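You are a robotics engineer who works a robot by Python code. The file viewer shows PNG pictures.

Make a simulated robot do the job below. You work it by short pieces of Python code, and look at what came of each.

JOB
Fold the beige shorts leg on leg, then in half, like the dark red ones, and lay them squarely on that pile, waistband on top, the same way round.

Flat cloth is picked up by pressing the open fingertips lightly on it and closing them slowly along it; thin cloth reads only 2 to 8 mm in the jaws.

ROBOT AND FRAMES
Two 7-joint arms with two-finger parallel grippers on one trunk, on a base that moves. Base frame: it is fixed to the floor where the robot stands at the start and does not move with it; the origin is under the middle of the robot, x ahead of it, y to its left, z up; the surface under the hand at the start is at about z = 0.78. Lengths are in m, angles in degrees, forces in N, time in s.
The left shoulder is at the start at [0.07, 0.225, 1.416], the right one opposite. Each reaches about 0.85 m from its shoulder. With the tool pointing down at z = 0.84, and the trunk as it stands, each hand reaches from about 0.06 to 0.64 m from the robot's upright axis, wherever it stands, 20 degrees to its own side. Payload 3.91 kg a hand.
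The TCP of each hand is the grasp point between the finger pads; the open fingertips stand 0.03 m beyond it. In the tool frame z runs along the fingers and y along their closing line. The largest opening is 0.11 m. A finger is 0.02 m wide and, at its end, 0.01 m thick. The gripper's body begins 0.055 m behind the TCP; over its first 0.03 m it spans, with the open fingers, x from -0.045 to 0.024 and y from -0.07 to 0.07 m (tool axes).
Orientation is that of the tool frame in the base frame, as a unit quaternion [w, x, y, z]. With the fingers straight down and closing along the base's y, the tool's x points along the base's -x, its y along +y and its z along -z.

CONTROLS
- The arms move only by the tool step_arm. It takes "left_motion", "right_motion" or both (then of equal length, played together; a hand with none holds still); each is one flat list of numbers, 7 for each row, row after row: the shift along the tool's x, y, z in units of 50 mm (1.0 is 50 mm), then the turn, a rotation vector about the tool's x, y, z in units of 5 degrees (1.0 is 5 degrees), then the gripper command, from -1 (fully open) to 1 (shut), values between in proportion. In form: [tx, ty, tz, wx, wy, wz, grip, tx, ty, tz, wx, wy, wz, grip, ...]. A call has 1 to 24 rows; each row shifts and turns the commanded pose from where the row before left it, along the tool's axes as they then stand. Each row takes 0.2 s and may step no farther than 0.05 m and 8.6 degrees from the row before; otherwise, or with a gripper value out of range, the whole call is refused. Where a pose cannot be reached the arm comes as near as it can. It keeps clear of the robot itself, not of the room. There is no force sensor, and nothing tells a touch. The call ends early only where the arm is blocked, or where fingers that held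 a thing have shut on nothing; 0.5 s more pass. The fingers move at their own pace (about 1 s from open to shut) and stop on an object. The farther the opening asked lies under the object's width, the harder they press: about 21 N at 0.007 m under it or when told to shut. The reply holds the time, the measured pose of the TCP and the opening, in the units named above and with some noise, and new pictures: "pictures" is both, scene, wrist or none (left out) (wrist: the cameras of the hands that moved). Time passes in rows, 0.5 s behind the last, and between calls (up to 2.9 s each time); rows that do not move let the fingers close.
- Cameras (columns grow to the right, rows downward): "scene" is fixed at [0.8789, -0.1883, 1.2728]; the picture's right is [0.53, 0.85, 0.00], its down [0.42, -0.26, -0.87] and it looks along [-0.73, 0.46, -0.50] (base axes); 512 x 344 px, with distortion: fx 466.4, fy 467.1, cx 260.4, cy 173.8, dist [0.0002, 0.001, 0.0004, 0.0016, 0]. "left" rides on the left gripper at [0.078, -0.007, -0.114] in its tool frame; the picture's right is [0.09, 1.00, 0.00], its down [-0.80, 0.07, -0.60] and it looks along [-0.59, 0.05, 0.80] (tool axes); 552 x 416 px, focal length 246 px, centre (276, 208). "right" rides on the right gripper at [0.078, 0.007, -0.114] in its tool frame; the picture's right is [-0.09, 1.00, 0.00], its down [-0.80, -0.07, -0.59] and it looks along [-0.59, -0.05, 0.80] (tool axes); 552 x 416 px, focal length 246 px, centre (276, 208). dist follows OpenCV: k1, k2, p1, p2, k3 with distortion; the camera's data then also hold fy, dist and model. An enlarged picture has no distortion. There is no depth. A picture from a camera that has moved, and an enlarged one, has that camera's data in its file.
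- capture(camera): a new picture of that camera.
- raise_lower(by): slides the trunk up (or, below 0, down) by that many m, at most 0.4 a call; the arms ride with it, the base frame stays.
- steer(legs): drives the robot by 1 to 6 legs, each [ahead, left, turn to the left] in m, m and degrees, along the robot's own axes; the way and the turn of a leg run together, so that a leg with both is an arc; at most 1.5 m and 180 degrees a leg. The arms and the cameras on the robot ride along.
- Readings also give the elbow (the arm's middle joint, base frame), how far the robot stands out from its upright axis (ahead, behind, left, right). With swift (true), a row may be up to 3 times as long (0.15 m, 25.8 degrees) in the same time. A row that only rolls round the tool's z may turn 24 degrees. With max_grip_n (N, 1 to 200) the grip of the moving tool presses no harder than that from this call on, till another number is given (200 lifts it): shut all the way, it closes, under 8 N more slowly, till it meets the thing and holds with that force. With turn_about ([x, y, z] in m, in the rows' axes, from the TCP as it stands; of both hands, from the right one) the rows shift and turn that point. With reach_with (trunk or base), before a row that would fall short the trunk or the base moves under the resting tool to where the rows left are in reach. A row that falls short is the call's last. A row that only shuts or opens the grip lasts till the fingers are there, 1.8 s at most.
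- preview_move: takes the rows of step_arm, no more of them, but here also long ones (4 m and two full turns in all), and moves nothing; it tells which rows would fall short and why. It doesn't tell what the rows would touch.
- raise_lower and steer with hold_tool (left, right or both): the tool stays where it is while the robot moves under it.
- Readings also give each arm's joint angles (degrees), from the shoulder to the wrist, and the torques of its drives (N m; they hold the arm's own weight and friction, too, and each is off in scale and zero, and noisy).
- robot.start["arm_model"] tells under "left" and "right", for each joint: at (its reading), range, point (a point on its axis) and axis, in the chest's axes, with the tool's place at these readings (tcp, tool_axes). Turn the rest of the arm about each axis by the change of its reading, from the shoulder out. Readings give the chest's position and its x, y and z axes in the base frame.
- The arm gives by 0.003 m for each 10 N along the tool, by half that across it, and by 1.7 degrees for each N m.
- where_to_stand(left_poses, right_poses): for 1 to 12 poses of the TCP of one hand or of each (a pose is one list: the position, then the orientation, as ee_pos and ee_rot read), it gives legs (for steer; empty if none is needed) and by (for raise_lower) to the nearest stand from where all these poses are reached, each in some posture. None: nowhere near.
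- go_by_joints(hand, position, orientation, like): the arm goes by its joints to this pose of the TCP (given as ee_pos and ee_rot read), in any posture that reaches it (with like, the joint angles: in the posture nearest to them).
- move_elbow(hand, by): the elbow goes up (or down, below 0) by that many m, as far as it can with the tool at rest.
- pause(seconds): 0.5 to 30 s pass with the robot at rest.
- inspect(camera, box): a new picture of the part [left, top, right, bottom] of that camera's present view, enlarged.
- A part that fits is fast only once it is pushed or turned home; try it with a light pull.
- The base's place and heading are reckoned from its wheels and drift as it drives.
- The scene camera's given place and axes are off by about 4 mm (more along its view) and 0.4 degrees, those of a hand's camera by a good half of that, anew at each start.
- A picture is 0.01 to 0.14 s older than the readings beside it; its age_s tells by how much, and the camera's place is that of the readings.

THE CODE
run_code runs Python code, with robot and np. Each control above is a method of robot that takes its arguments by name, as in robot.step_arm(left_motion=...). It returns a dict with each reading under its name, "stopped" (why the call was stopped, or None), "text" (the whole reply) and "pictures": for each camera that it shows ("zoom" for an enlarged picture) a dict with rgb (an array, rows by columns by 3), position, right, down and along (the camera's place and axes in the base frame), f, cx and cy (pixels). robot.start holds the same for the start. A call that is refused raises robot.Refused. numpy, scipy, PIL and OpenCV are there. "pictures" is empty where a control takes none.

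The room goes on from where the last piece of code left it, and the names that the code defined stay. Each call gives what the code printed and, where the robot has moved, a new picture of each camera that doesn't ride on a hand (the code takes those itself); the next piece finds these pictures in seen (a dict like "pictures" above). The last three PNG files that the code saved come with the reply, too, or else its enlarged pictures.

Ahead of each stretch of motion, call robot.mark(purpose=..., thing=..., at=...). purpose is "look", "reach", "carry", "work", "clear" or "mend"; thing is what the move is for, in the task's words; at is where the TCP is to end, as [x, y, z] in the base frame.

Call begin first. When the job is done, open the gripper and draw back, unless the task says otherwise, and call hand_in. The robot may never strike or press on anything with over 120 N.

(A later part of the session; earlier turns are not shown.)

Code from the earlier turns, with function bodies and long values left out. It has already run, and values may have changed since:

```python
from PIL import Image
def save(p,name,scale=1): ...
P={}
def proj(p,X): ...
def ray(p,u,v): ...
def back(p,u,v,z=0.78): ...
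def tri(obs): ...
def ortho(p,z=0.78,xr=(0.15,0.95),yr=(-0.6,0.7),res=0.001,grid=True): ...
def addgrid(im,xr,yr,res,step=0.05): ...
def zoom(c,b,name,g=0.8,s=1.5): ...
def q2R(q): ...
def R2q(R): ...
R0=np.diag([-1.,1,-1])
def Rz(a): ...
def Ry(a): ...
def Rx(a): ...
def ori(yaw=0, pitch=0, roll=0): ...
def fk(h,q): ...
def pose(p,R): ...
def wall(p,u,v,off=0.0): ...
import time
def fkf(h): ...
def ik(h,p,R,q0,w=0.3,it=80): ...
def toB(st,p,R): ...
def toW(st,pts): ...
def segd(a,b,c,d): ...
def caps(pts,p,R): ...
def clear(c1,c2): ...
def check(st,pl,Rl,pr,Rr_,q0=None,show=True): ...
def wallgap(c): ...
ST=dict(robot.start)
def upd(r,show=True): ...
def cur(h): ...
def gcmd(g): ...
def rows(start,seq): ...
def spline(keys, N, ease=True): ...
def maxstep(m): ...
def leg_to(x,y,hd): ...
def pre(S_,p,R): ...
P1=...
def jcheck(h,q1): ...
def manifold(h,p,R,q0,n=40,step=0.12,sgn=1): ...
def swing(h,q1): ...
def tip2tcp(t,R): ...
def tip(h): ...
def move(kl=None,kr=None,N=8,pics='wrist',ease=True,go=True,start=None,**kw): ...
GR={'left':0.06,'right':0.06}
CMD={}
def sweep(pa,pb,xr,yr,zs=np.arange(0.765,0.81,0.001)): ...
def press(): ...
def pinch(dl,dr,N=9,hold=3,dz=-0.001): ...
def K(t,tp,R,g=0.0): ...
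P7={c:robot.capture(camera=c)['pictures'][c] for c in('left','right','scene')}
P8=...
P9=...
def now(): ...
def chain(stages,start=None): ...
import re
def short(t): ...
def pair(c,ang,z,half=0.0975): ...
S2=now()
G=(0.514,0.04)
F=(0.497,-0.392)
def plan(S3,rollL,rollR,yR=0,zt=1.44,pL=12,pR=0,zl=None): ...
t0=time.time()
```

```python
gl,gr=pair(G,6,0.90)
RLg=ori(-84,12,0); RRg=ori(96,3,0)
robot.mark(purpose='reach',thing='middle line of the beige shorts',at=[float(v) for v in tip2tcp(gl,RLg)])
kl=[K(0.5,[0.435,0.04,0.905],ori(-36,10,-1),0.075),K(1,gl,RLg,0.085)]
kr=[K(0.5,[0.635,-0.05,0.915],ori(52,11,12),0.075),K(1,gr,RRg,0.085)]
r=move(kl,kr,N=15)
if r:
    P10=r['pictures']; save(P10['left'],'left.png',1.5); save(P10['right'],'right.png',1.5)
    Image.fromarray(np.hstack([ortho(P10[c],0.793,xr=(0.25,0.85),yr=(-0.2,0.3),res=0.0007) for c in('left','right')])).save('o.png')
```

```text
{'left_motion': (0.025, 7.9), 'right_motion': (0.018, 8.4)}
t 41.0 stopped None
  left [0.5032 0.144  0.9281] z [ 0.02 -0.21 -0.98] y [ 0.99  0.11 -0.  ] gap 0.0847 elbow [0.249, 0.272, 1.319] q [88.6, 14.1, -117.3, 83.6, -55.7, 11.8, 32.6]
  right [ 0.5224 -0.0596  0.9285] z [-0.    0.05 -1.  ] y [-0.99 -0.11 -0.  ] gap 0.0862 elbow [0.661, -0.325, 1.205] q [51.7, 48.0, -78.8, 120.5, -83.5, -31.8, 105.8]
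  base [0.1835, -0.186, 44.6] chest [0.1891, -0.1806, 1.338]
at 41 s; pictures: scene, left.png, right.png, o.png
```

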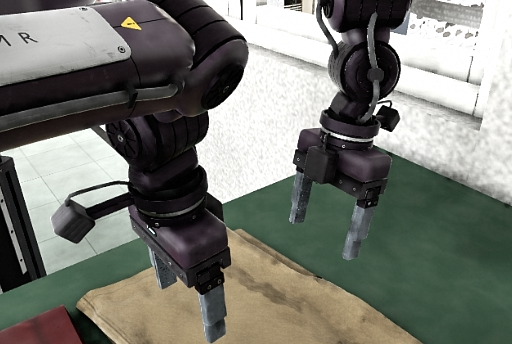

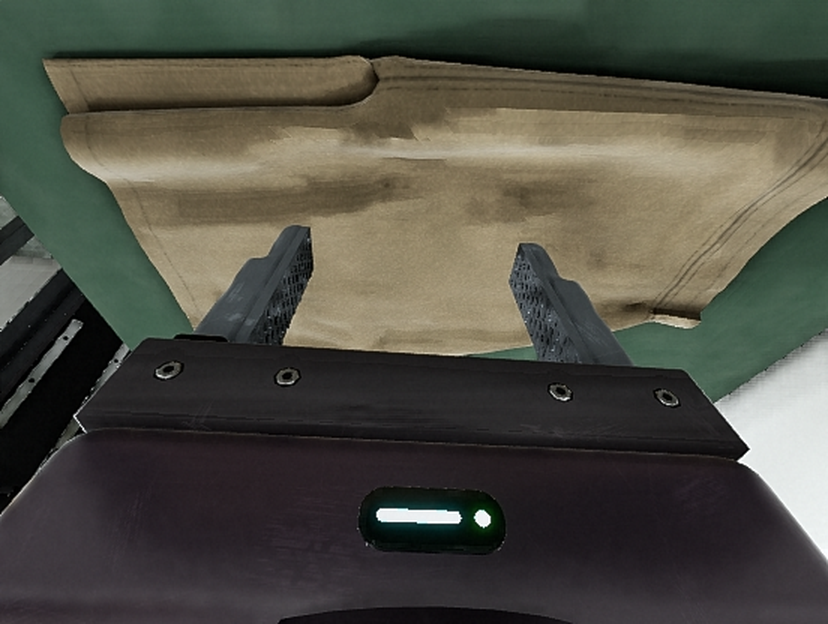

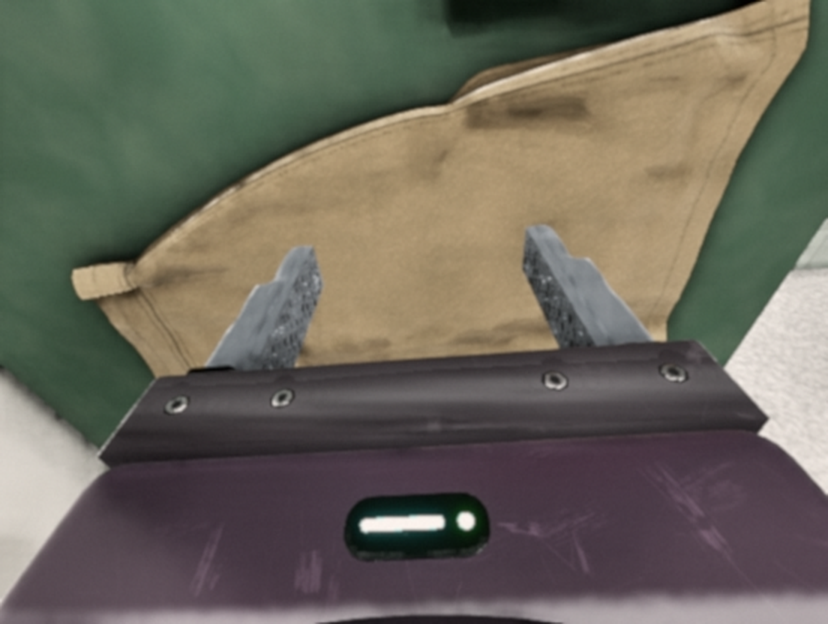

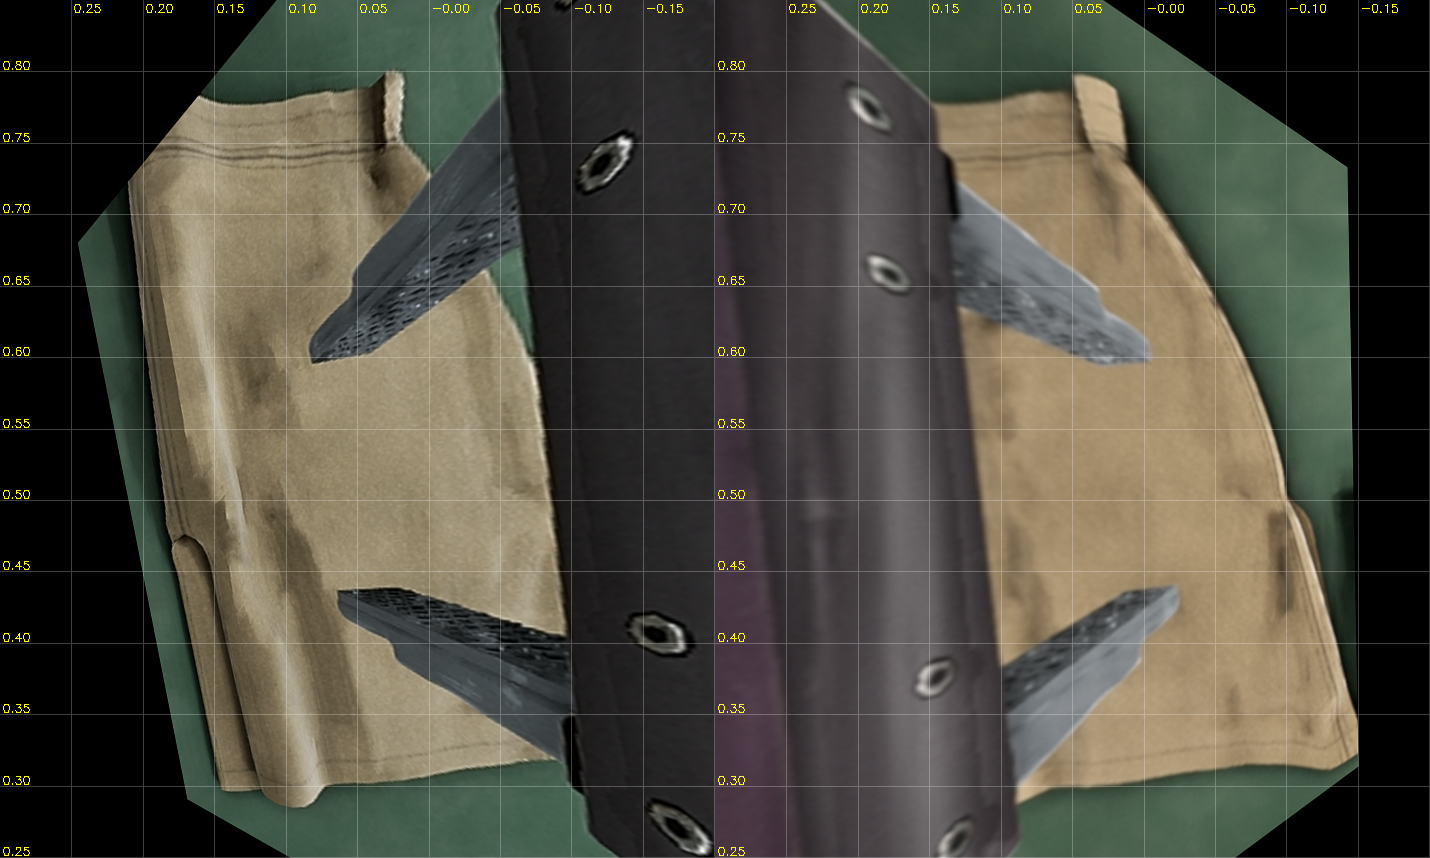

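```python
G=(0.518,0.035)
def plan2(S3,rollL,rollR,zt=1.44,pL=12,pR=3,zl=None,zc=1.05,y0=-0.19):
    def hands(st,c,ang,z,rl,rr,pl=pL,pr=pR):
        a_,b_=pair(c,ang,z); return (st,(a_,ori(ang-90,pl,rl)),(b_,ori(ang+90,pr,-rr)))
    S2h=(*S2[:3],zt); S3h=(*S3,zt); S3l=(*S3,zl or zt)
    st=[hands(S2,G,6,0.785,0,0,12,3),hands(S2h,G,6,0.95,0,5),hands(S2h,G,6,zc,0,10)]
    c0=toB(S2h,[*G,zc],R0)[0]; a0=6-S2[2]; c1=toB(S3h,[0.475,y0,zc],R0)[0]; a1=96-S3[2]
    for s in (0.25,0.5,0.75,1):
        st.append(hands((0,0,0,0),c0+s*(c1-c0),a0+s*(a1-a0),c0[2],0,10))
    st+=[hands(S3h,(0.483,-0.27),96,0.97,rollL*0.3,10),hands(S3l,(0.49,-0.34),96,0.89,rollL*0.6,(10+rollR)/2),hands(S3l,F,96,0.835,rollL,rollR)]
    return st
for S3 in ((0.06,-0.40,20),(0.10,-0.40,32),(0.06,-0.45,32),(0.10,-0.45,44.6),(0.06,-0.48,44.6)):
    for zl in (1.44,1.34):
        for rl,rr in ((0,30),(20,30)):
            print(S3,zl,rl,rr,short(chain(plan2(S3,rl,rr,zl=zl)))[:210])
```

```text
(0.06, -0.4, 20) 1.44 0 30 every row is in reach
(0.06, -0.4, 20) 1.44 20 30 left : row 10 (row 10: the arm would meet the robot's body; short by 0.056 m and 6.0 degrees; no clear posture reaches the last pose from here; it does with the base 0.0 m ahead and -0.1 to the left; it does wi
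(0.06, -0.4, 20) 1.34 0 30 every row is in reach
(0.06, -0.4, 20) 1.34 20 30 left : row 9, 10 (row 9: joint 5, 7 at its end; short by 0.058 m and 5.0 degrees; no clear posture reaches the last pose from here; it does with the base 0.1 m ahead and 0.0 to the left; it does with the tool t
(0.1, -0.4, 32) 1.44 0 30 every row is in reach
(0.1, -0.4, 32) 1.44 20 30 left : row 9, 10 (row 9: the arm would meet the robot's body; short by 0.017 m and 1.0 degrees; no clear posture reaches the last pose from here; it does with the base 0.0 m ahead and -0.1 to the left; it does 
(0.1, -0.4, 32) 1.34 0 30 every row is in reach
(0.1, -0.4, 32) 1.34 20 30 left : row 9, 10 (row 9: joint 5, 7 at its end; short by 0.047 m and 4.0 degrees; no clear posture reaches the last pose from here; it does with the base 0.0 m ahead and -0.1 to the left; it does with the tool 
(0.06, -0.45, 32) 1.44 0 30 every row is in reach
(0.06, -0.45, 32) 1.44 20 30 left : row 10 (row 10: the arm would meet the robot's body; short by 0.06 m and 6.0 degrees; no clear posture reaches the last pose from here; it does with the base 0.0 m ahead and -0.1 to the left; it does wit
(0.06, -0.45, 32) 1.34 0 30 every row is in reach
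(0.06, -0.45, 32) 1.34 20 30 left : row 10 (row 10: the arm would meet the robot's body; short by 0.06 m and 6.0 degrees; no clear posture reaches the last pose from here; it does with the base 0.0 m ahead and -0.1 to the left; it does wit
(0.1, -0.45, 44.6) 1.44 0 30 left : row 10 (row 10: the arm would meet the robot's body; short by 0.008 m and 0.0 degrees)
(0.1, -0.45, 44.6) 1.44 20 30 left : row 9, 10 (row 9: the arm would meet the robot's body; short by 0.017 m and 1.0 degrees; no clear posture reaches the last pose from here; it does with the base 0.0 m ahead and -0.1 to the left; it does 
(0.1, -0.45, 44.6) 1.34 0 30 every row is in reach
(0.1, -0.45, 44.6) 1.34 20 30 left : row 9, 10 (row 9: the arm would meet the robot's body; short by 0.009 m and 1.0 degrees; no clear posture reaches the last pose from here; it does with the base 0.0 m ahead and -0.1 to the left; it does 
(0.06, -0.48, 44.6) 1.44 0 30 left : row 10 (row 10: the arm would meet the robot's body; short by 0.014 m and 0.0 degrees; the last pose is in reach with the trunk moved by -0.5 m)
(0.06, -0.48, 44.6) 1.44 20 30 left : row 9, 10 (row 9: the arm would meet the robot's body; short by 0.008 m and 0.0 degrees; no clear posture reaches the last pose from here; it does with the base 0.0 m ahead and -0.1 to the left; it does 
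(0.06, -0.48, 44.6) 1.34 0 30 every row is in reach
(0.06, -0.48, 44.6) 1.34 20 30 left : row 10 (row 10: the arm would meet the robot's body; short by 0.077 m and 8.0 degrees; no clear posture reaches the last pose from here; it does with the base 0.0 m ahead and -0.1 to the left; it does wi
at 41 s; pictures: scene
```

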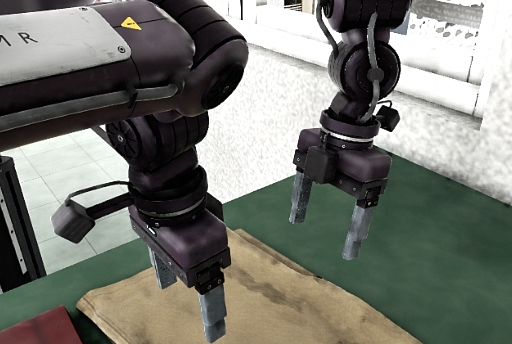

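```python
T0={h:np.array(ST[h+'_joint torques']) for h in('left','right')}
tl=np.array([0.5075,0.132,0.7855]); tr=np.array([0.528,-0.062,0.784])
robot.mark(purpose='reach',thing='middle line of the beige shorts',at=[float(v) for v in tip2tcp(tl,RLg)])
r=move([K(0.55,tl+[0,0,0.022],RLg,0.085),K(1,tl,RLg,0.085)],[K(0.55,tr+[0,0,0.022],RRg,0.085),K(1,tr,RRg,0.085)],N=10)
if r:
    press(); P11=r['pictures']; save(P11['left'],'left.png',1.5); save(P11['right'],'right.png',1.5)
```

```text
{'left_motion': (0.02, 0.1), 'right_motion': (0.021, 0.0)}
t 43.6 stopped None
  left [0.5065 0.1377 0.8159] z [ 0.02 -0.21 -0.98] y [0.99 0.11 0.  ] gap 0.0846 elbow [0.273, 0.237, 1.247] q [75.0, 5.8, -122.9, 65.5, -47.5, 10.2, 26.0]
  right [ 0.5281 -0.063   0.8155] z [-0.    0.05 -1.  ] y [-0.99 -0.11 -0.01] gap 0.0846 elbow [0.649, -0.325, 1.182] q [46.6, 45.7, -91.0, 104.1, -58.7, -36.3, 85.6]
  base [0.1834, -0.186, 44.6] chest [0.1884, -0.1815, 1.3385]
left tip [0.5072 0.1315 0.7866] err [-0.0003 -0.0005  0.0011] dT [-1.14 -1.03 -2.62 -0.77 -0.01 -0.46 -0.07]
right tip [ 0.5281 -0.0614  0.7855] err [-0.0001  0.0006  0.0015] dT [-0.96  0.63 -1.09 -0.28 -0.34  0.1   0.  ]
at 44 s; pictures: scene, left.png, right.png
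```

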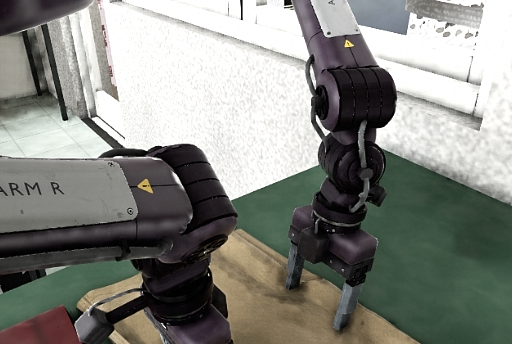

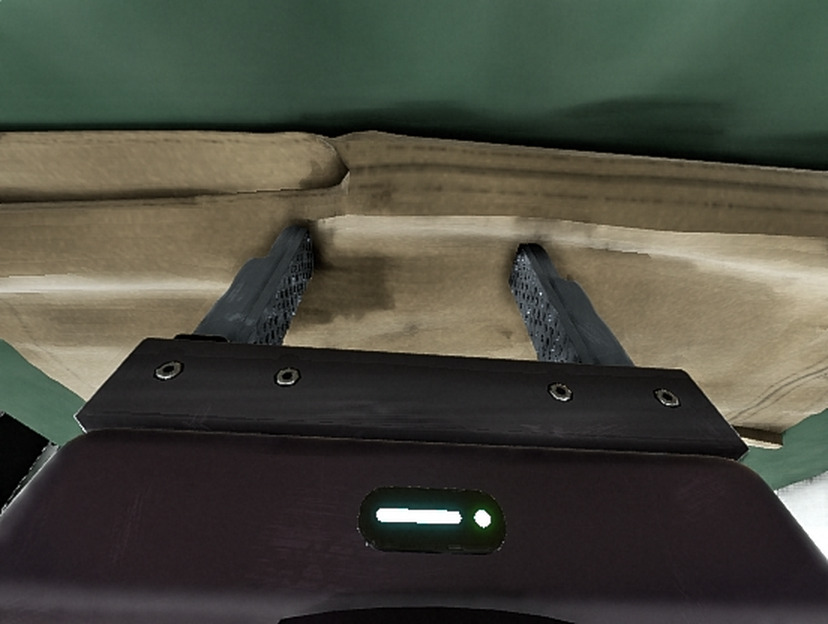

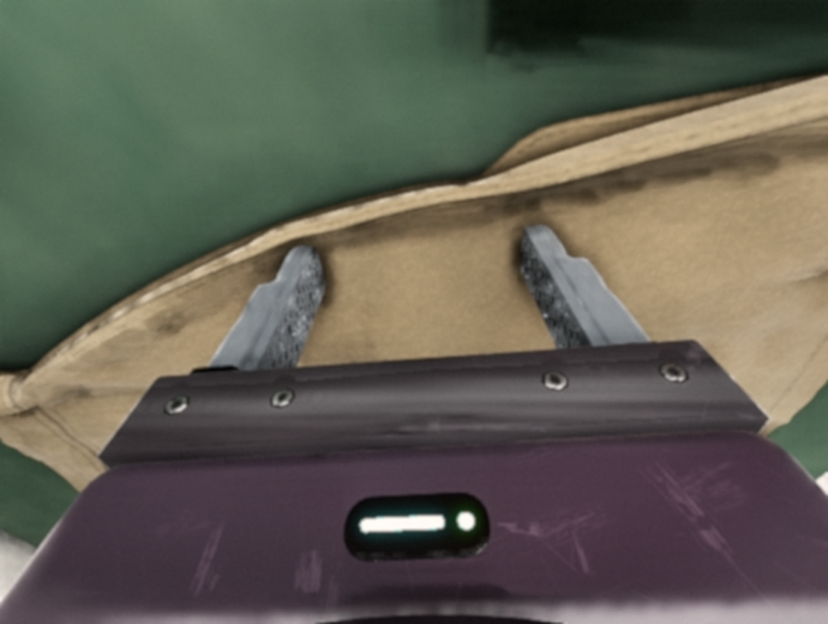

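```python
robot.mark(purpose='reach',thing='pinch the middle line of the beige shorts',at=[float(v) for v in tip2tcp(tl,RLg)])
def closeto(g1,N,hold=0,dz=0.0,hands=('left','right')):
    args={}
    for h in hands:
        p,R=CMD[h]; g=GR[h]
        seq=[(p+[0,0,dz],R,g+(g1-g)*k/N) for k in range(1,N+1)]+[(p+[0,0,dz],R,g1)]*hold
        args[h+'_motion']=rows((p,R),seq); CMD[h]=(seq[-1][0],R); GR[h]=g1
    return upd(robot.step_arm(pictures='wrist',**args))
r=closeto(0.055,6,dz=-0.0015); press()
P12=r['pictures']; save(P12['left'],'left.png',1.5); save(P12['right'],'right.png',1.5)
```

```text
t 45.8 stopped None
  left [0.5066 0.1381 0.8156] z [ 0.03 -0.2  -0.98] y [0.99 0.11 0.  ] gap 0.0546 elbow [0.2721, 0.237, 1.247] q [74.9, 5.8, -122.8, 65.5, -47.4, 9.9, 26.1]
  right [ 0.5277 -0.0624  0.8145] z [-0.    0.06 -1.  ] y [-0.99 -0.11 -0.  ] gap 0.054 elbow [0.648, -0.325, 1.181] q [46.4, 45.7, -91.0, 104.0, -58.2, -36.2, 85.1]
  base [0.1834, -0.186, 44.6] chest [0.188, -0.1816, 1.3385]
left tip [0.5074 0.132  0.7862] err [-0.0002 -0.0001  0.0023] dT [-2.52 -1.27 -3.07 -0.28 -0.07 -0.35 -0.02]
right tip [ 0.5276 -0.0607  0.7846] err [-0.0005  0.0012  0.002 ] dT [-1.75  0.67 -1.7  -0.78 -0.29  0.06 -0.02]
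at 46 s; pictures: scene, left.png, right.png
```

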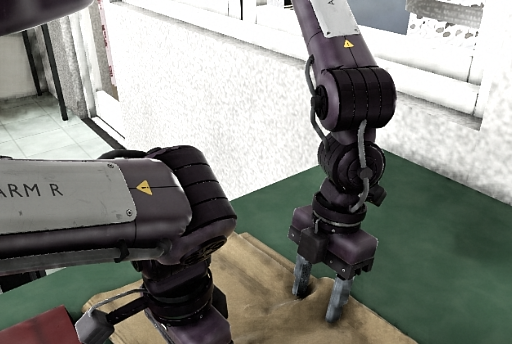

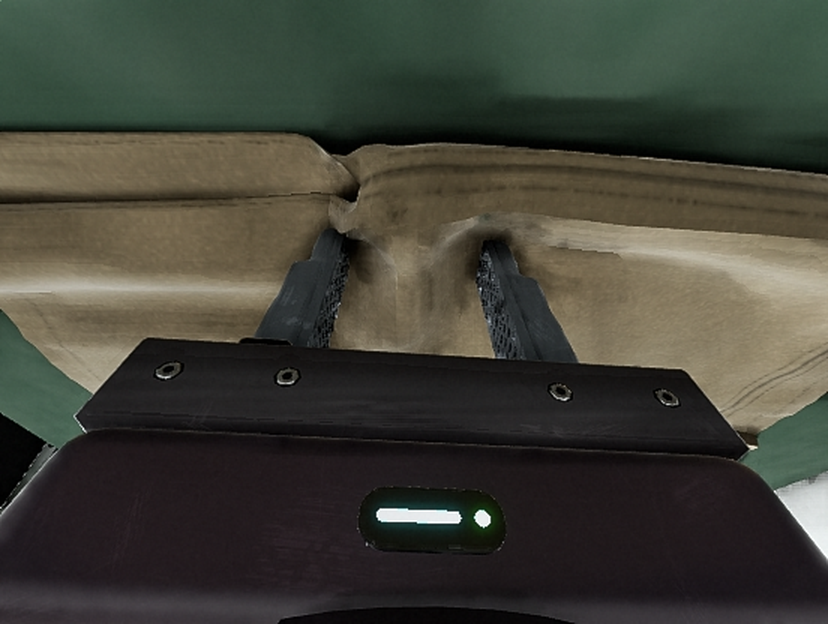

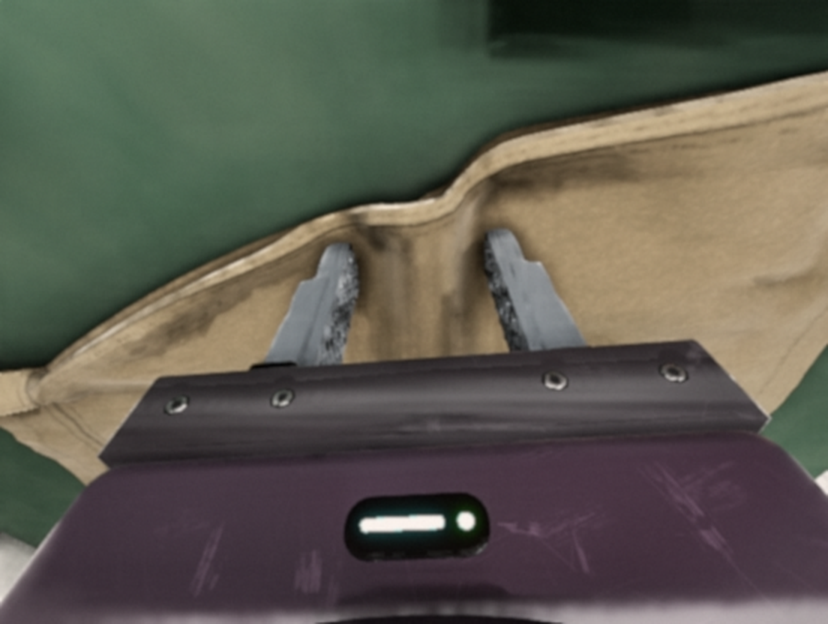

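```python
zoom('right',[200,70,380,200],'zr',0.7,1.7)
zoom('left',[180,70,360,200],'zl',0.7,1.7)
zoom('scene',[190,200,400,344],'zs',0.9,2)
```

```text
at 47 s; pictures: zr.png, zl.png, zs.png
```

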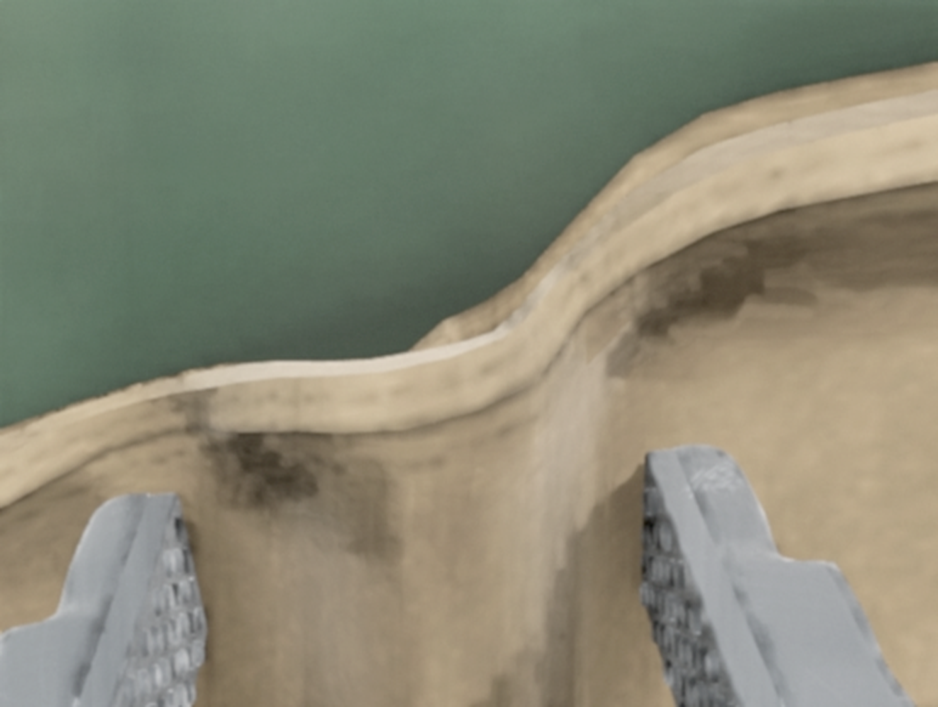

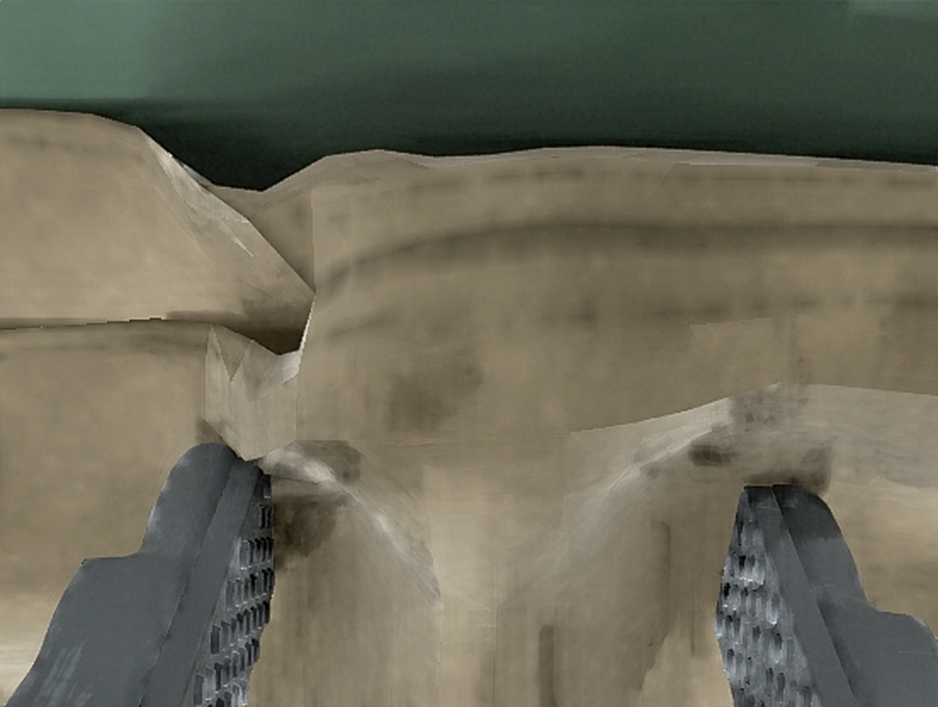

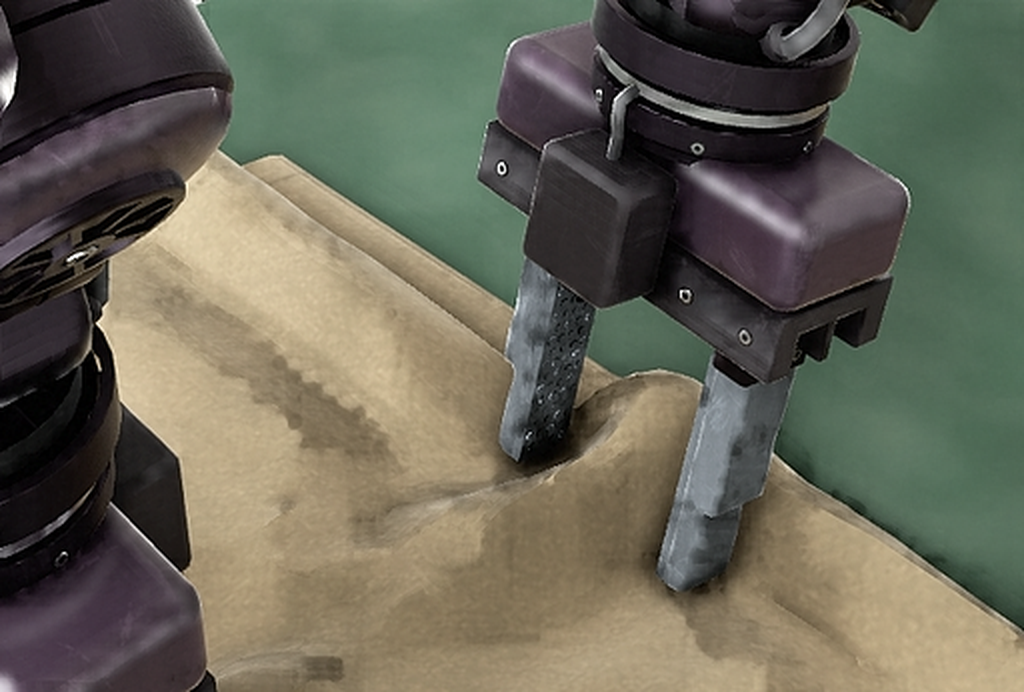

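```python
r=closeto(0.0,10,hold=2); press()
P13=r['pictures']; save(P13['left'],'left.png',1.5); save(P13['right'],'right.png',1.5); zoom('scene',[190,200,400,344],'zs',0.9,2)
```

```text
t 52.1 stopped stopped in row 7 (left hand): the held thing left the tool; the commanded pose is now the measured one
  left [0.5069 0.1386 0.8163] z [ 0.02 -0.21 -0.98] y [ 0.99  0.11 -0.01] gap 0.0146 elbow [0.273, 0.236, 1.247] q [75.0, 5.6, -122.7, 65.0, -47.9, 10.5, 25.9]
  right [ 0.5289 -0.0613  0.8156] z [-0.01  0.06 -1.  ] y [-0.99 -0.1  -0.  ] gap 0.0162 elbow [0.648, -0.326, 1.181] q [46.4, 45.8, -90.5, 104.0, -58.6, -36.0, 85.4]
  base [0.1834, -0.186, 44.6] chest [0.1887, -0.1815, 1.3383]
left tip [0.5074 0.1324 0.787 ] err [0.0001 0.0004 0.003 ] dT [-0.61 -0.71 -1.84  0.   -0.08 -0.29  0.04]
right tip [ 0.5287 -0.0595  0.7857] err [0.0007 0.0023 0.0031] dT [-0.73 -0.1  -0.8  -0.01  0.08  0.08 -0.07]
at 52 s; pictures: scene, left.png, right.png, zs.png
```

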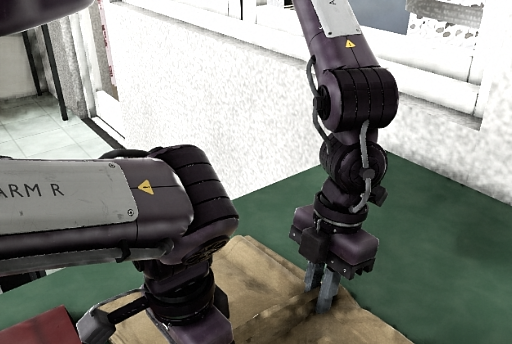

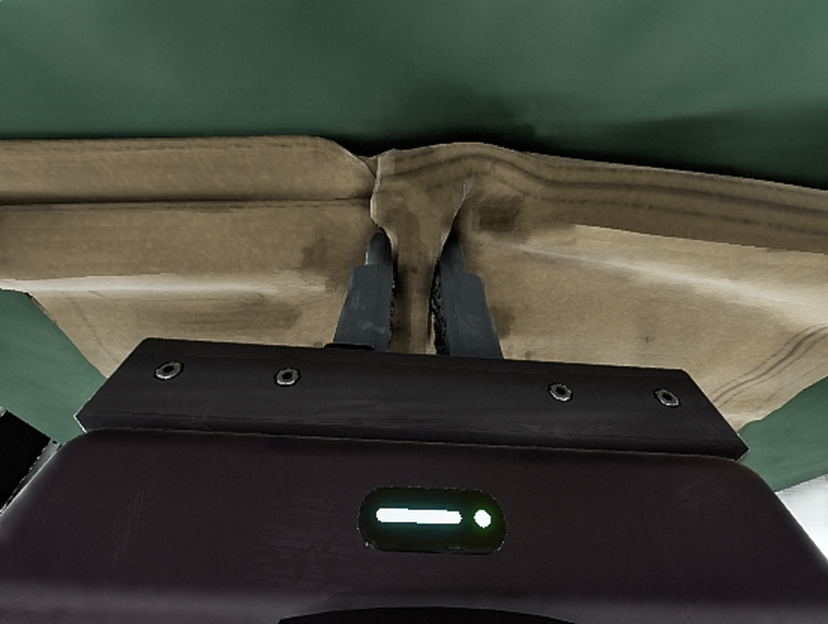

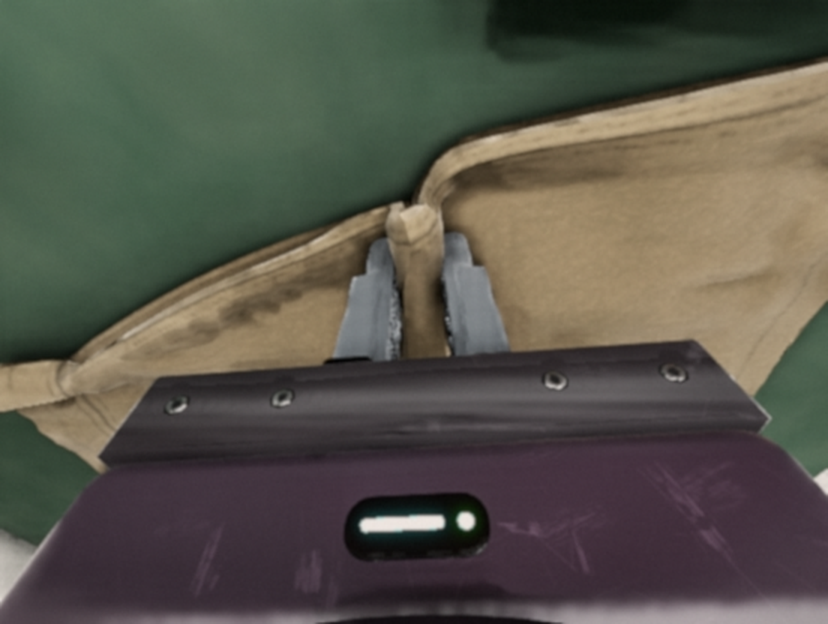

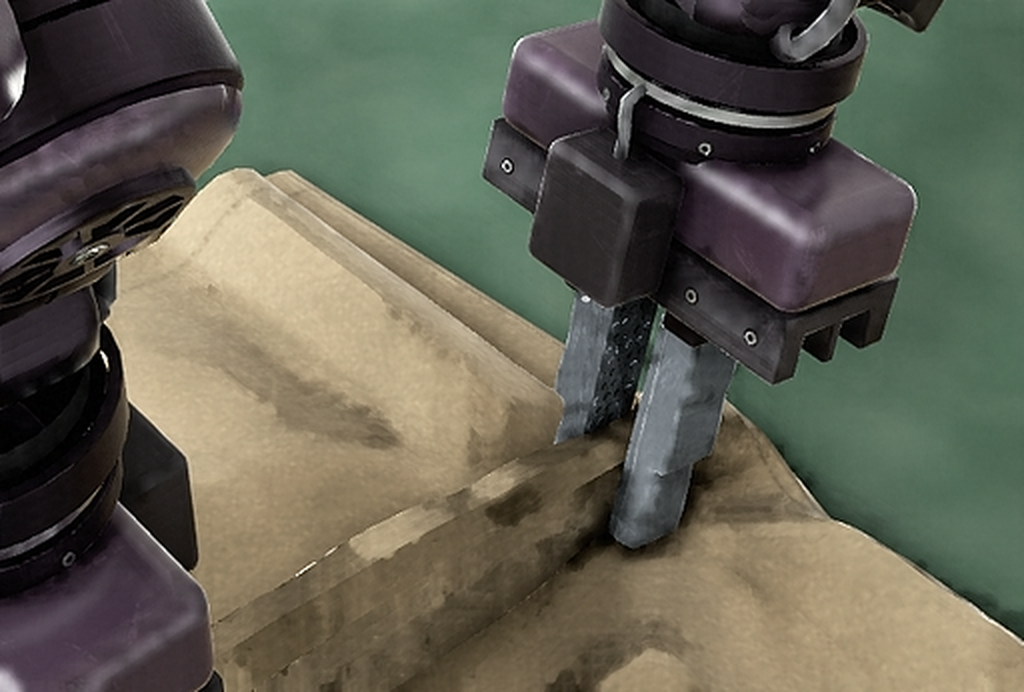

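```python
for h in GR: CMD[h]=cur(h); GR[h]=0.012
r=closeto(0.0,2,hold=2,dz=-0.001); press()
P13=r['pictures']; save(P13['left'],'left.png',1.5); save(P13['right'],'right.png',1.5)
```

```text
t 53.2 stopped None
  left [0.5069 0.1386 0.816 ] z [ 0.02 -0.21 -0.98] y [ 0.99  0.11 -0.  ] gap 0.0146 elbow [0.273, 0.236, 1.247] q [74.9, 5.7, -122.7, 65.1, -47.9, 10.4, 25.9]
  right [ 0.5292 -0.0612  0.8156] z [-0.    0.06 -1.  ] y [-0.99 -0.1  -0.  ] gap 0.012 elbow [0.648, -0.327, 1.181] q [46.3, 45.9, -90.5, 104.1, -58.2, -36.1, 85.2]
  base [0.1835, -0.186, 44.6] chest [0.1887, -0.1814, 1.3384]
left tip [0.5075 0.1324 0.7867] err [0.     0.     0.0007] dT [-1.6  -1.31 -2.42 -0.14 -0.04 -0.25 -0.02]
right tip [ 0.5291 -0.0593  0.7857] err [0.0003 0.0001 0.001 ] dT [-1.29 -0.26 -1.16  0.08 -0.1   0.32 -0.01]
at 53 s; pictures: scene, left.png, right.png
```

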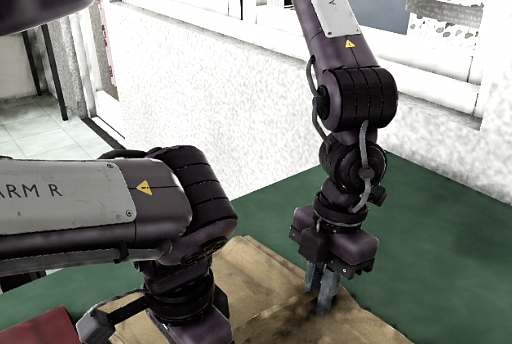

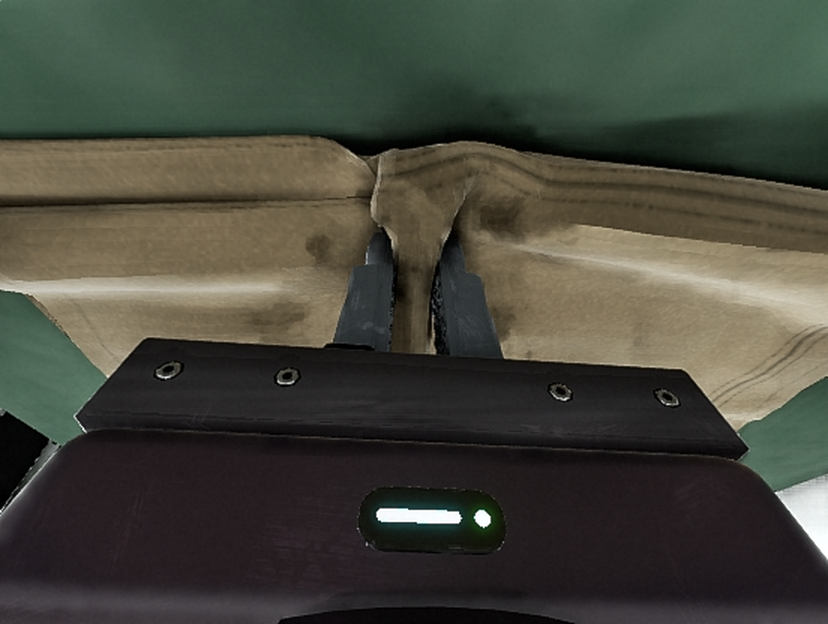

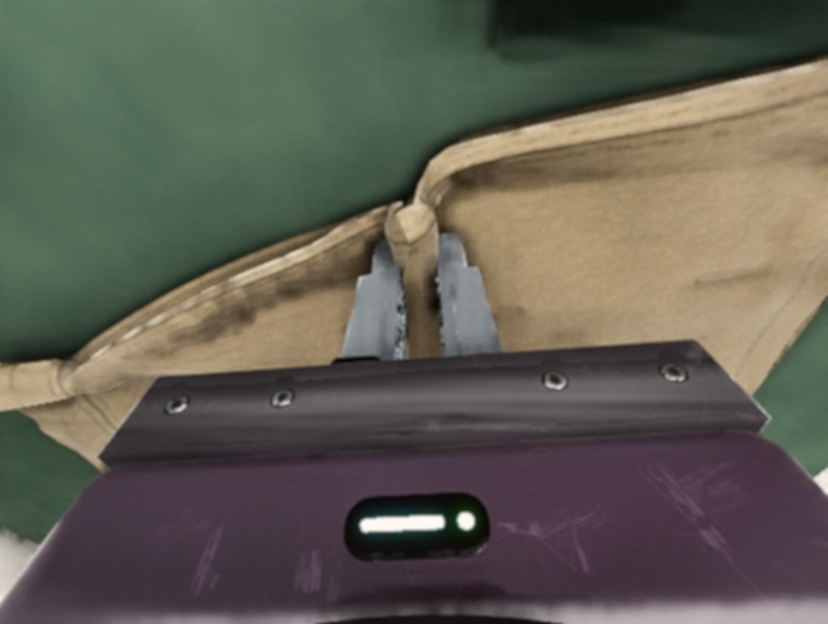

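```python
robot.mark(purpose='work',thing='fold the beige shorts in half by lifting their middle',at=[0.507,0.138,0.916])
r=upd(robot.raise_lower(by=0.10))
P14={c:robot.capture(camera=c)['pictures'][c] for c in('left','right','scene')}
save(P14['left'],'left.png',1.5); save(P14['right'],'right.png',1.5); save(P14['scene'],'scene.png',2)
```

```text
t 55.1 stopped None
  left [0.5075 0.1385 0.9136] z [ 0.02 -0.21 -0.98] y [ 0.99  0.11 -0.  ] gap 0.0144 elbow [0.274, 0.236, 1.346] q [74.9, 5.5, -123.0, 65.1, -47.6, 10.4, 26.1]
  right [ 0.5293 -0.0618  0.9129] z [-0.01  0.06 -1.  ] y [-0.99 -0.1   0.  ] gap 0.0118 elbow [0.649, -0.327, 1.281] q [46.5, 46.0, -91.1, 104.1, -57.7, -35.9, 85.1]
  base [0.1834, -0.186, 44.6] chest [0.1899, -0.1805, 1.4375]
at 55 s; pictures: scene, left.png, right.png, scene.png
```

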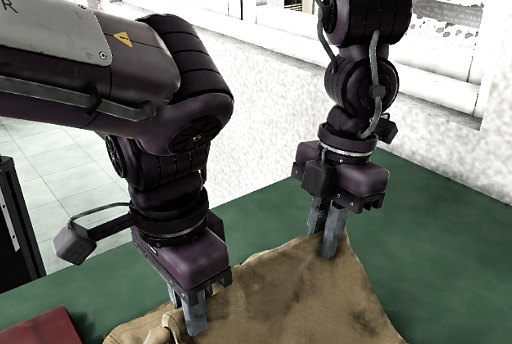

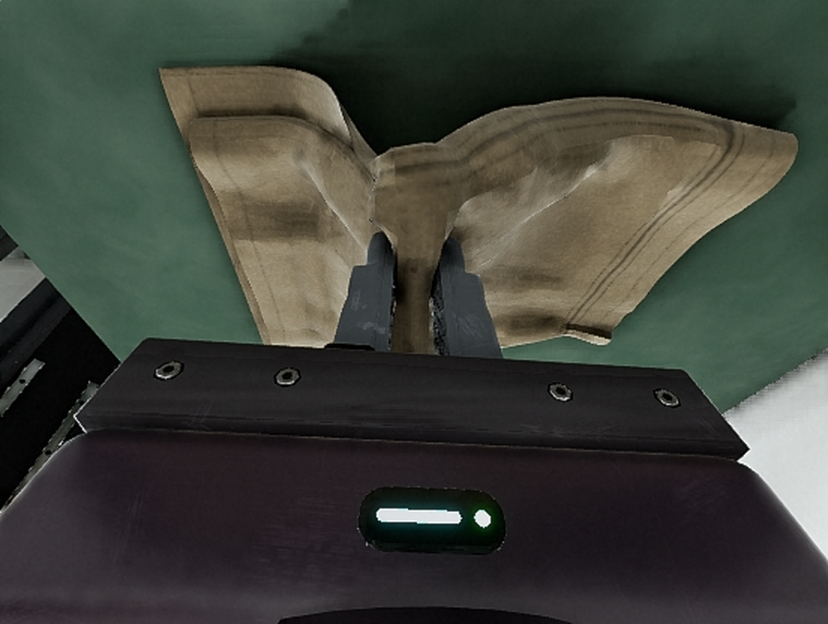

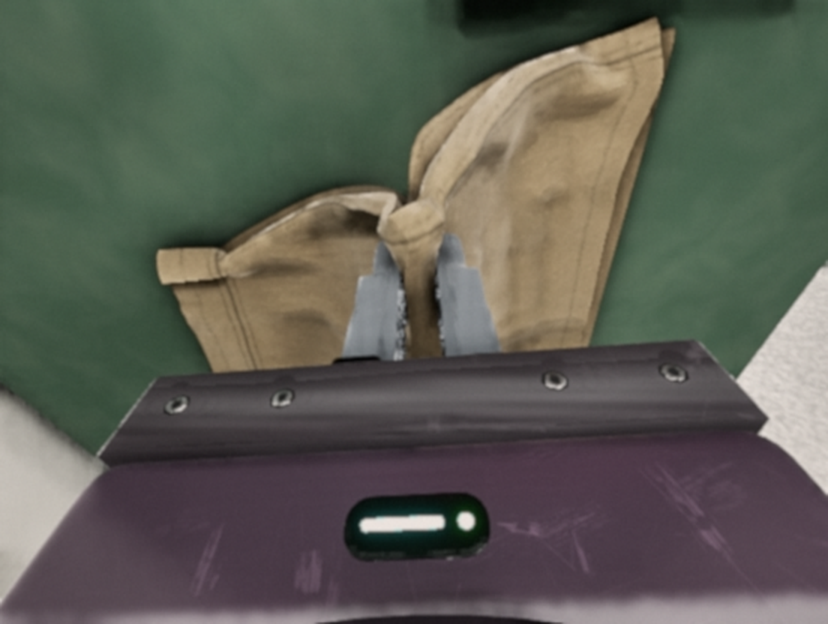

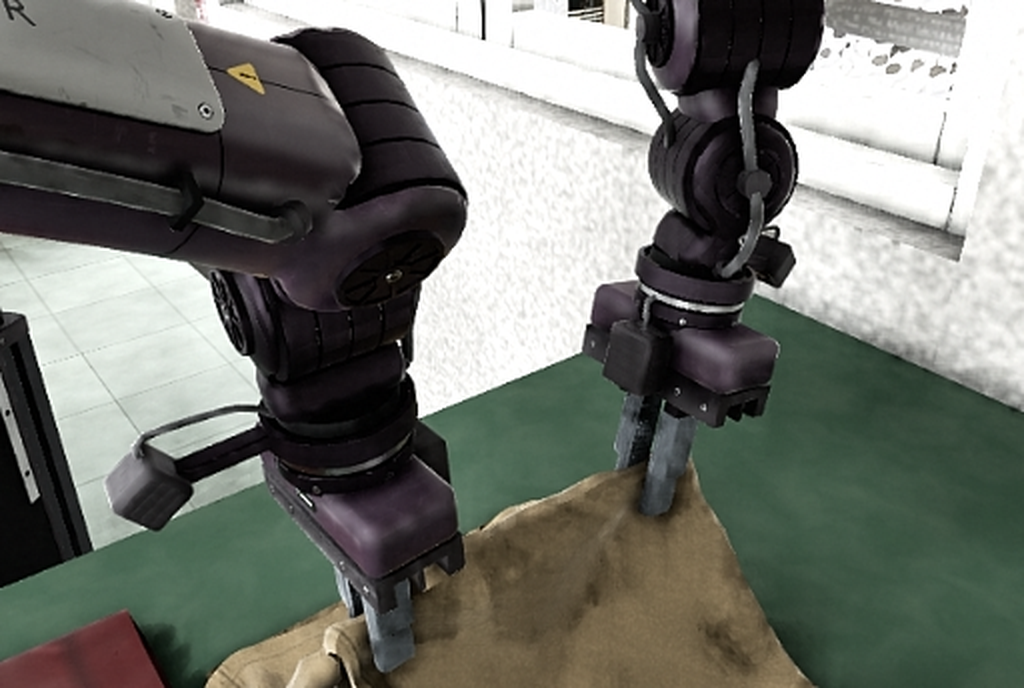

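```python
S2h=now(); HALF=np.linalg.norm(tip('left')-tip('right'))/2; print(HALF,tip('left'),tip('right'))
G=((tip('left')+tip('right'))/2)[:2]
def hands(st,c,ang,z,rl,rr,pl=12,pr=3):
    a_,b_=pair(c,ang,z,HALF); return (st,(a_,ori(ang-90,pl,rl)),(b_,ori(ang+90,pr,-rr)))
def lay(S3h,rl,rr):
    out=[]
    for y,z,f in ((-0.17,1.01,0.1),(-0.215,0.975,0.2),(-0.265,0.94,0.4),(-0.33,0.885,0.7),(-0.39,0.835,1)):
        out.append(hands(S3h,(0.498+(-0.39-y)*0.1,y),95.7,z,rl*f,rr*f))
    return out
def turn(S3h,zc=1.05):
    c0=toB(S2h,[*G,zc],R0)[0]; a0=6.3-S2h[2]; c1=toB(S3h,[0.472,-0.13,zc],R0)[0]; a1=95.7-S3h[2]
    return [hands(S2h,G,6.3,zc-0.02,0,0)]+[hands((0,0,0,0),c0+s*(c1-c0),a0+s*(a1-a0),c0[2],0,0) for s in (0.25,0.5,0.75,1)]
def rwall(x): return -0.772-(0.465-x)*0.13-0.02
for S3 in ((0.10,-0.36,25),(0.10,-0.38,32),(0.12,-0.38,32),(0.10,-0.41,38),(0.14,-0.41,38),(0.14,-0.44,44.6),(0.14,-0.34,20)):
    S3h=(*S3,S2h[3])
    for rl,rr in ((0,25),(10,25)):
        L_=lay(S3h,rl,rr); pr,Rr_=L_[-1][2]; pb,Rb=toB(S3h,tip2tcp(pr,Rr_),Rr_)
        q,e,_=ik('right',pb,Rb,[20,30,-50,100,-30,-40,0])
        els=np.array([toW(S3h,el) for sg in(1,-1) for q_,el in manifold('right',pb,Rb,q,n=25,step=0.2,sgn=sg)])
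        gap=min(e[1]-rwall(e[0])-0.06 for e in els)
        print(S3,rl,rr,'worst wall gap %.3f'%gap,short(chain(turn(S3h)+L_))[:150])
```

```text
0.09672772376001937 [0.50804115 0.13231917 0.8842486 ] [ 0.52907863 -0.05998466  0.88295579]
(0.1, -0.36, 25) 0 25 worst wall gap 0.057 every row is in reach
(0.1, -0.36, 25) 10 25 worst wall gap 0.057 left : row 10 (row 10: the arm would meet the robot's body; short by 0.059 m and 2.0 degrees; the last pose is in reach with the trunk moved by -0.1 m
(0.1, -0.38, 32) 0 25 worst wall gap 0.045 left : row 10 (row 10: the arm would meet the robot's body; short by 0.012 m and 0.0 degrees)
(0.1, -0.38, 32) 10 25 worst wall gap 0.045 left : row 10 (row 10: the arm would meet the robot's body; short by 0.066 m and 2.0 degrees; no clear posture reaches the last pose from here; it doe
(0.12, -0.38, 32) 0 25 worst wall gap 0.034 left : row 10 (row 10: the arm would meet the robot's body; short by 0.005 m and 0.0 degrees)
(0.12, -0.38, 32) 10 25 worst wall gap 0.034 left : row 10 (row 10: the arm would meet the robot's body; short by 0.064 m and 2.0 degrees; the last pose is in reach with the trunk moved by -0.05 
(0.1, -0.41, 38) 0 25 worst wall gap 0.031 left : row 10 (row 10: the arm would meet the robot's body; short by 0.012 m and 0.0 degrees)
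(0.1, -0.41, 38) 10 25 worst wall gap 0.031 left : row 10 (row 10: the arm would meet the robot's body; short by 0.059 m and 2.0 degrees; the last pose is in reach with the trunk moved by -0.1 m
(0.14, -0.41, 38) 0 25 worst wall gap 0.012 every row is in reach
(0.14, -0.41, 38) 10 25 worst wall gap 0.012 left : row 10 (row 10: the arm would meet the robot's body; short by 0.045 m and 1.0 degrees)
(0.14, -0.44, 44.6) 0 25 worst wall gap 0.002 every row is in reach
(0.14, -0.44, 44.6) 10 25 worst wall gap 0.002 left : row 10 (row 10: the arm would meet the robot's body; short by 0.037 m and 1.0 degrees)
(0.14, -0.34, 20) 0 25 worst wall gap 0.046 left : row 7 (row 7: joint 5, 7 at its end; short by 0.057 m and 1.0 degrees)
(0.14, -0.34, 20) 10 25 worst wall gap 0.046 left : row 6, 7, 8, 9, 10 (row 6: joint 5, 7 at its end; short by 0.038 m and 2.0 degrees)
at 55 s; pictures: scene
```

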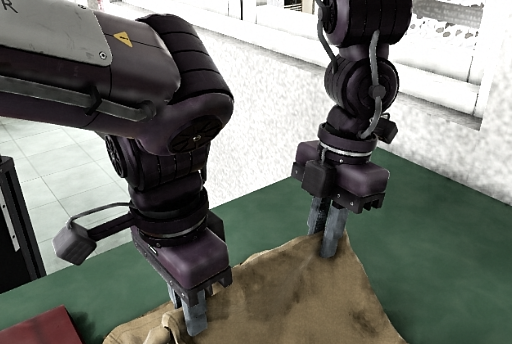

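```python
def lay2(S3h,zl,rl,rr,pl=12,extra=-0.03):
    S3l=(*S3h[:3],zl); out=[]
    for st,y,z,f in ((S3h,-0.17,1.01,0.1),(S3h,-0.215,0.975,0.2),(S3l,-0.265,0.94,0.4),(S3l,-0.33,0.885,0.7),(S3l,-0.39,0.835,1),(S3l,-0.39+extra,0.85,1)):
        out.append(hands(st,(0.498+(-0.39-y)*0.1,y),95.7,z,rl*f,rr*f,pl=12+(pl-12)*f))
    return out
for S3 in ((0.10,-0.38,25),(0.13,-0.38,27),(0.10,-0.41,25),(0.13,-0.41,30),(0.16,-0.39,32),(0.07,-0.41,22)):
    S3h=(*S3,S2h[3])
    for zl in (1.4375,1.36):
        for rl,pl in ((0,12),(0,0),(-10,12)):
            t=short(chain(turn(S3h)+lay2(S3h,zl,rl,20,pl)))
            print(S3,zl,rl,pl,t[:110])
```

```text
(0.1, -0.38, 25) 1.4375 0 12 left : row 11 (row 11: the arm would meet the robot's body; short by 0.01 m and 0.0 degrees)
(0.1, -0.38, 25) 1.4375 0 0 left : row 10, 11 (row 10: the arm would meet the robot's body; short by 0.006 m and 0.0 degrees; the last pos
(0.1, -0.38, 25) 1.4375 -10 12 every row is in reach
(0.1, -0.38, 25) 1.36 0 12 left : row 11 (row 11: the arm would meet the robot's body; short by 0.004 m and 0.0 degrees)
(0.1, -0.38, 25) 1.36 0 0 left : row 11 (row 11: the arm would meet the robot's body; short by 0.021 m and 0.0 degrees; the last pose is
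(0.1, -0.38, 25) 1.36 -10 12 every row is in reach
(0.13, -0.38, 27) 1.4375 0 12 left : row 11 (row 11: the arm would meet the robot's body; short by 0.008 m and 0.0 degrees)
(0.13, -0.38, 27) 1.4375 0 0 left : row 11 (row 11: the arm would meet the robot's body; short by 0.035 m and 0.0 degrees; the last pose is
(0.13, -0.38, 27) 1.4375 -10 12 every row is in reach
(0.13, -0.38, 27) 1.36 0 12 left : row 8, 9, 11 (row 8: joint 5, 7 at its end; short by 0.02 m and 0.0 degrees)
(0.13, -0.38, 27) 1.36 0 0 left : row 8, 11 (row 8: joint 5, 7 at its end; short by 0.012 m and 0.0 degrees; the last pose is in reach wi
(0.13, -0.38, 27) 1.36 -10 12 every row is in reach
(0.1, -0.41, 25) 1.4375 0 12 every row is in reach
(0.1, -0.41, 25) 1.4375 0 0 every row is in reach
(0.1, -0.41, 25) 1.4375 -10 12 every row is in reach
(0.1, -0.41, 25) 1.36 0 12 every row is in reach
(0.1, -0.41, 25) 1.36 0 0 every row is in reach
(0.1, -0.41, 25) 1.36 -10 12 every row is in reach
(0.13, -0.41, 30) 1.4375 0 12 every row is in reach
(0.13, -0.41, 30) 1.4375 0 0 left : row 11 (row 11: the arm would meet the robot's body; short by 0.018 m and 0.0 degrees)
(0.13, -0.41, 30) 1.4375 -10 12 every row is in reach
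(0.13, -0.41, 30) 1.36 0 12 every row is in reach
(0.13, -0.41, 30) 1.36 0 0 left : row 11 (row 11: the arm would meet the robot's body; short by 0.007 m and 0.0 degrees)
(0.13, -0.41, 30) 1.36 -10 12 every row is in reach
(0.16, -0.39, 32) 1.4375 0 12 left : row 11 (row 11: the arm would meet the robot's body; short by 0.007 m and 0.0 degrees)
(0.16, -0.39, 32) 1.4375 0 0 left : row 10 (row 10: the arm would meet the robot's body; short by 0.004 m and 0.0 degrees)
(0.16, -0.39, 32) 1.4375 -10 12 every row is in reach
(0.16, -0.39, 32) 1.36 0 12 left : row 8, 9, 11 (row 8: joint 5, 7 at its end; short by 0.017 m and 0.0 degrees)
(0.16, -0.39, 32) 1.36 0 0 left : row 8, 11 (row 8: joint 5, 7 at its end; short by 0.009 m and 0.0 degrees)
(0.16, -0.39, 32) 1.36 -10 12 every row is in reach
(0.07, -0.41, 22) 1.4375 0 12 right : row 5 (row 5: the arm would meet the robot's body; short by 0.014 m and 4.0 degrees)
(0.07, -0.41, 22) 1.4375 0 0 right : row 5 (row 5: the arm would meet the robot's body; short by 0.014 m and 4.0 degrees)
(0.07, -0.41, 22) 1.4375 -10 12 right : row 5 (row 5: the arm would meet the robot's body; short by 0.014 m and 4.0 degrees)
(0.07, -0.41, 22) 1.36 0 12 right : row 5 (row 5: the arm would meet the robot's body; short by 0.014 m and 4.0 degrees)
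(0.07, -0.41, 22) 1.36 0 0 right : row 5 (row 5: the arm would meet the robot's body; short by 0.014 m and 4.0 degrees)
(0.07, -0.41, 22) 1.36 -10 12 right : row 5 (row 5: the arm would meet the robot's body; short by 0.014 m and 4.0 degrees)
at 55 s; pictures: scene
```

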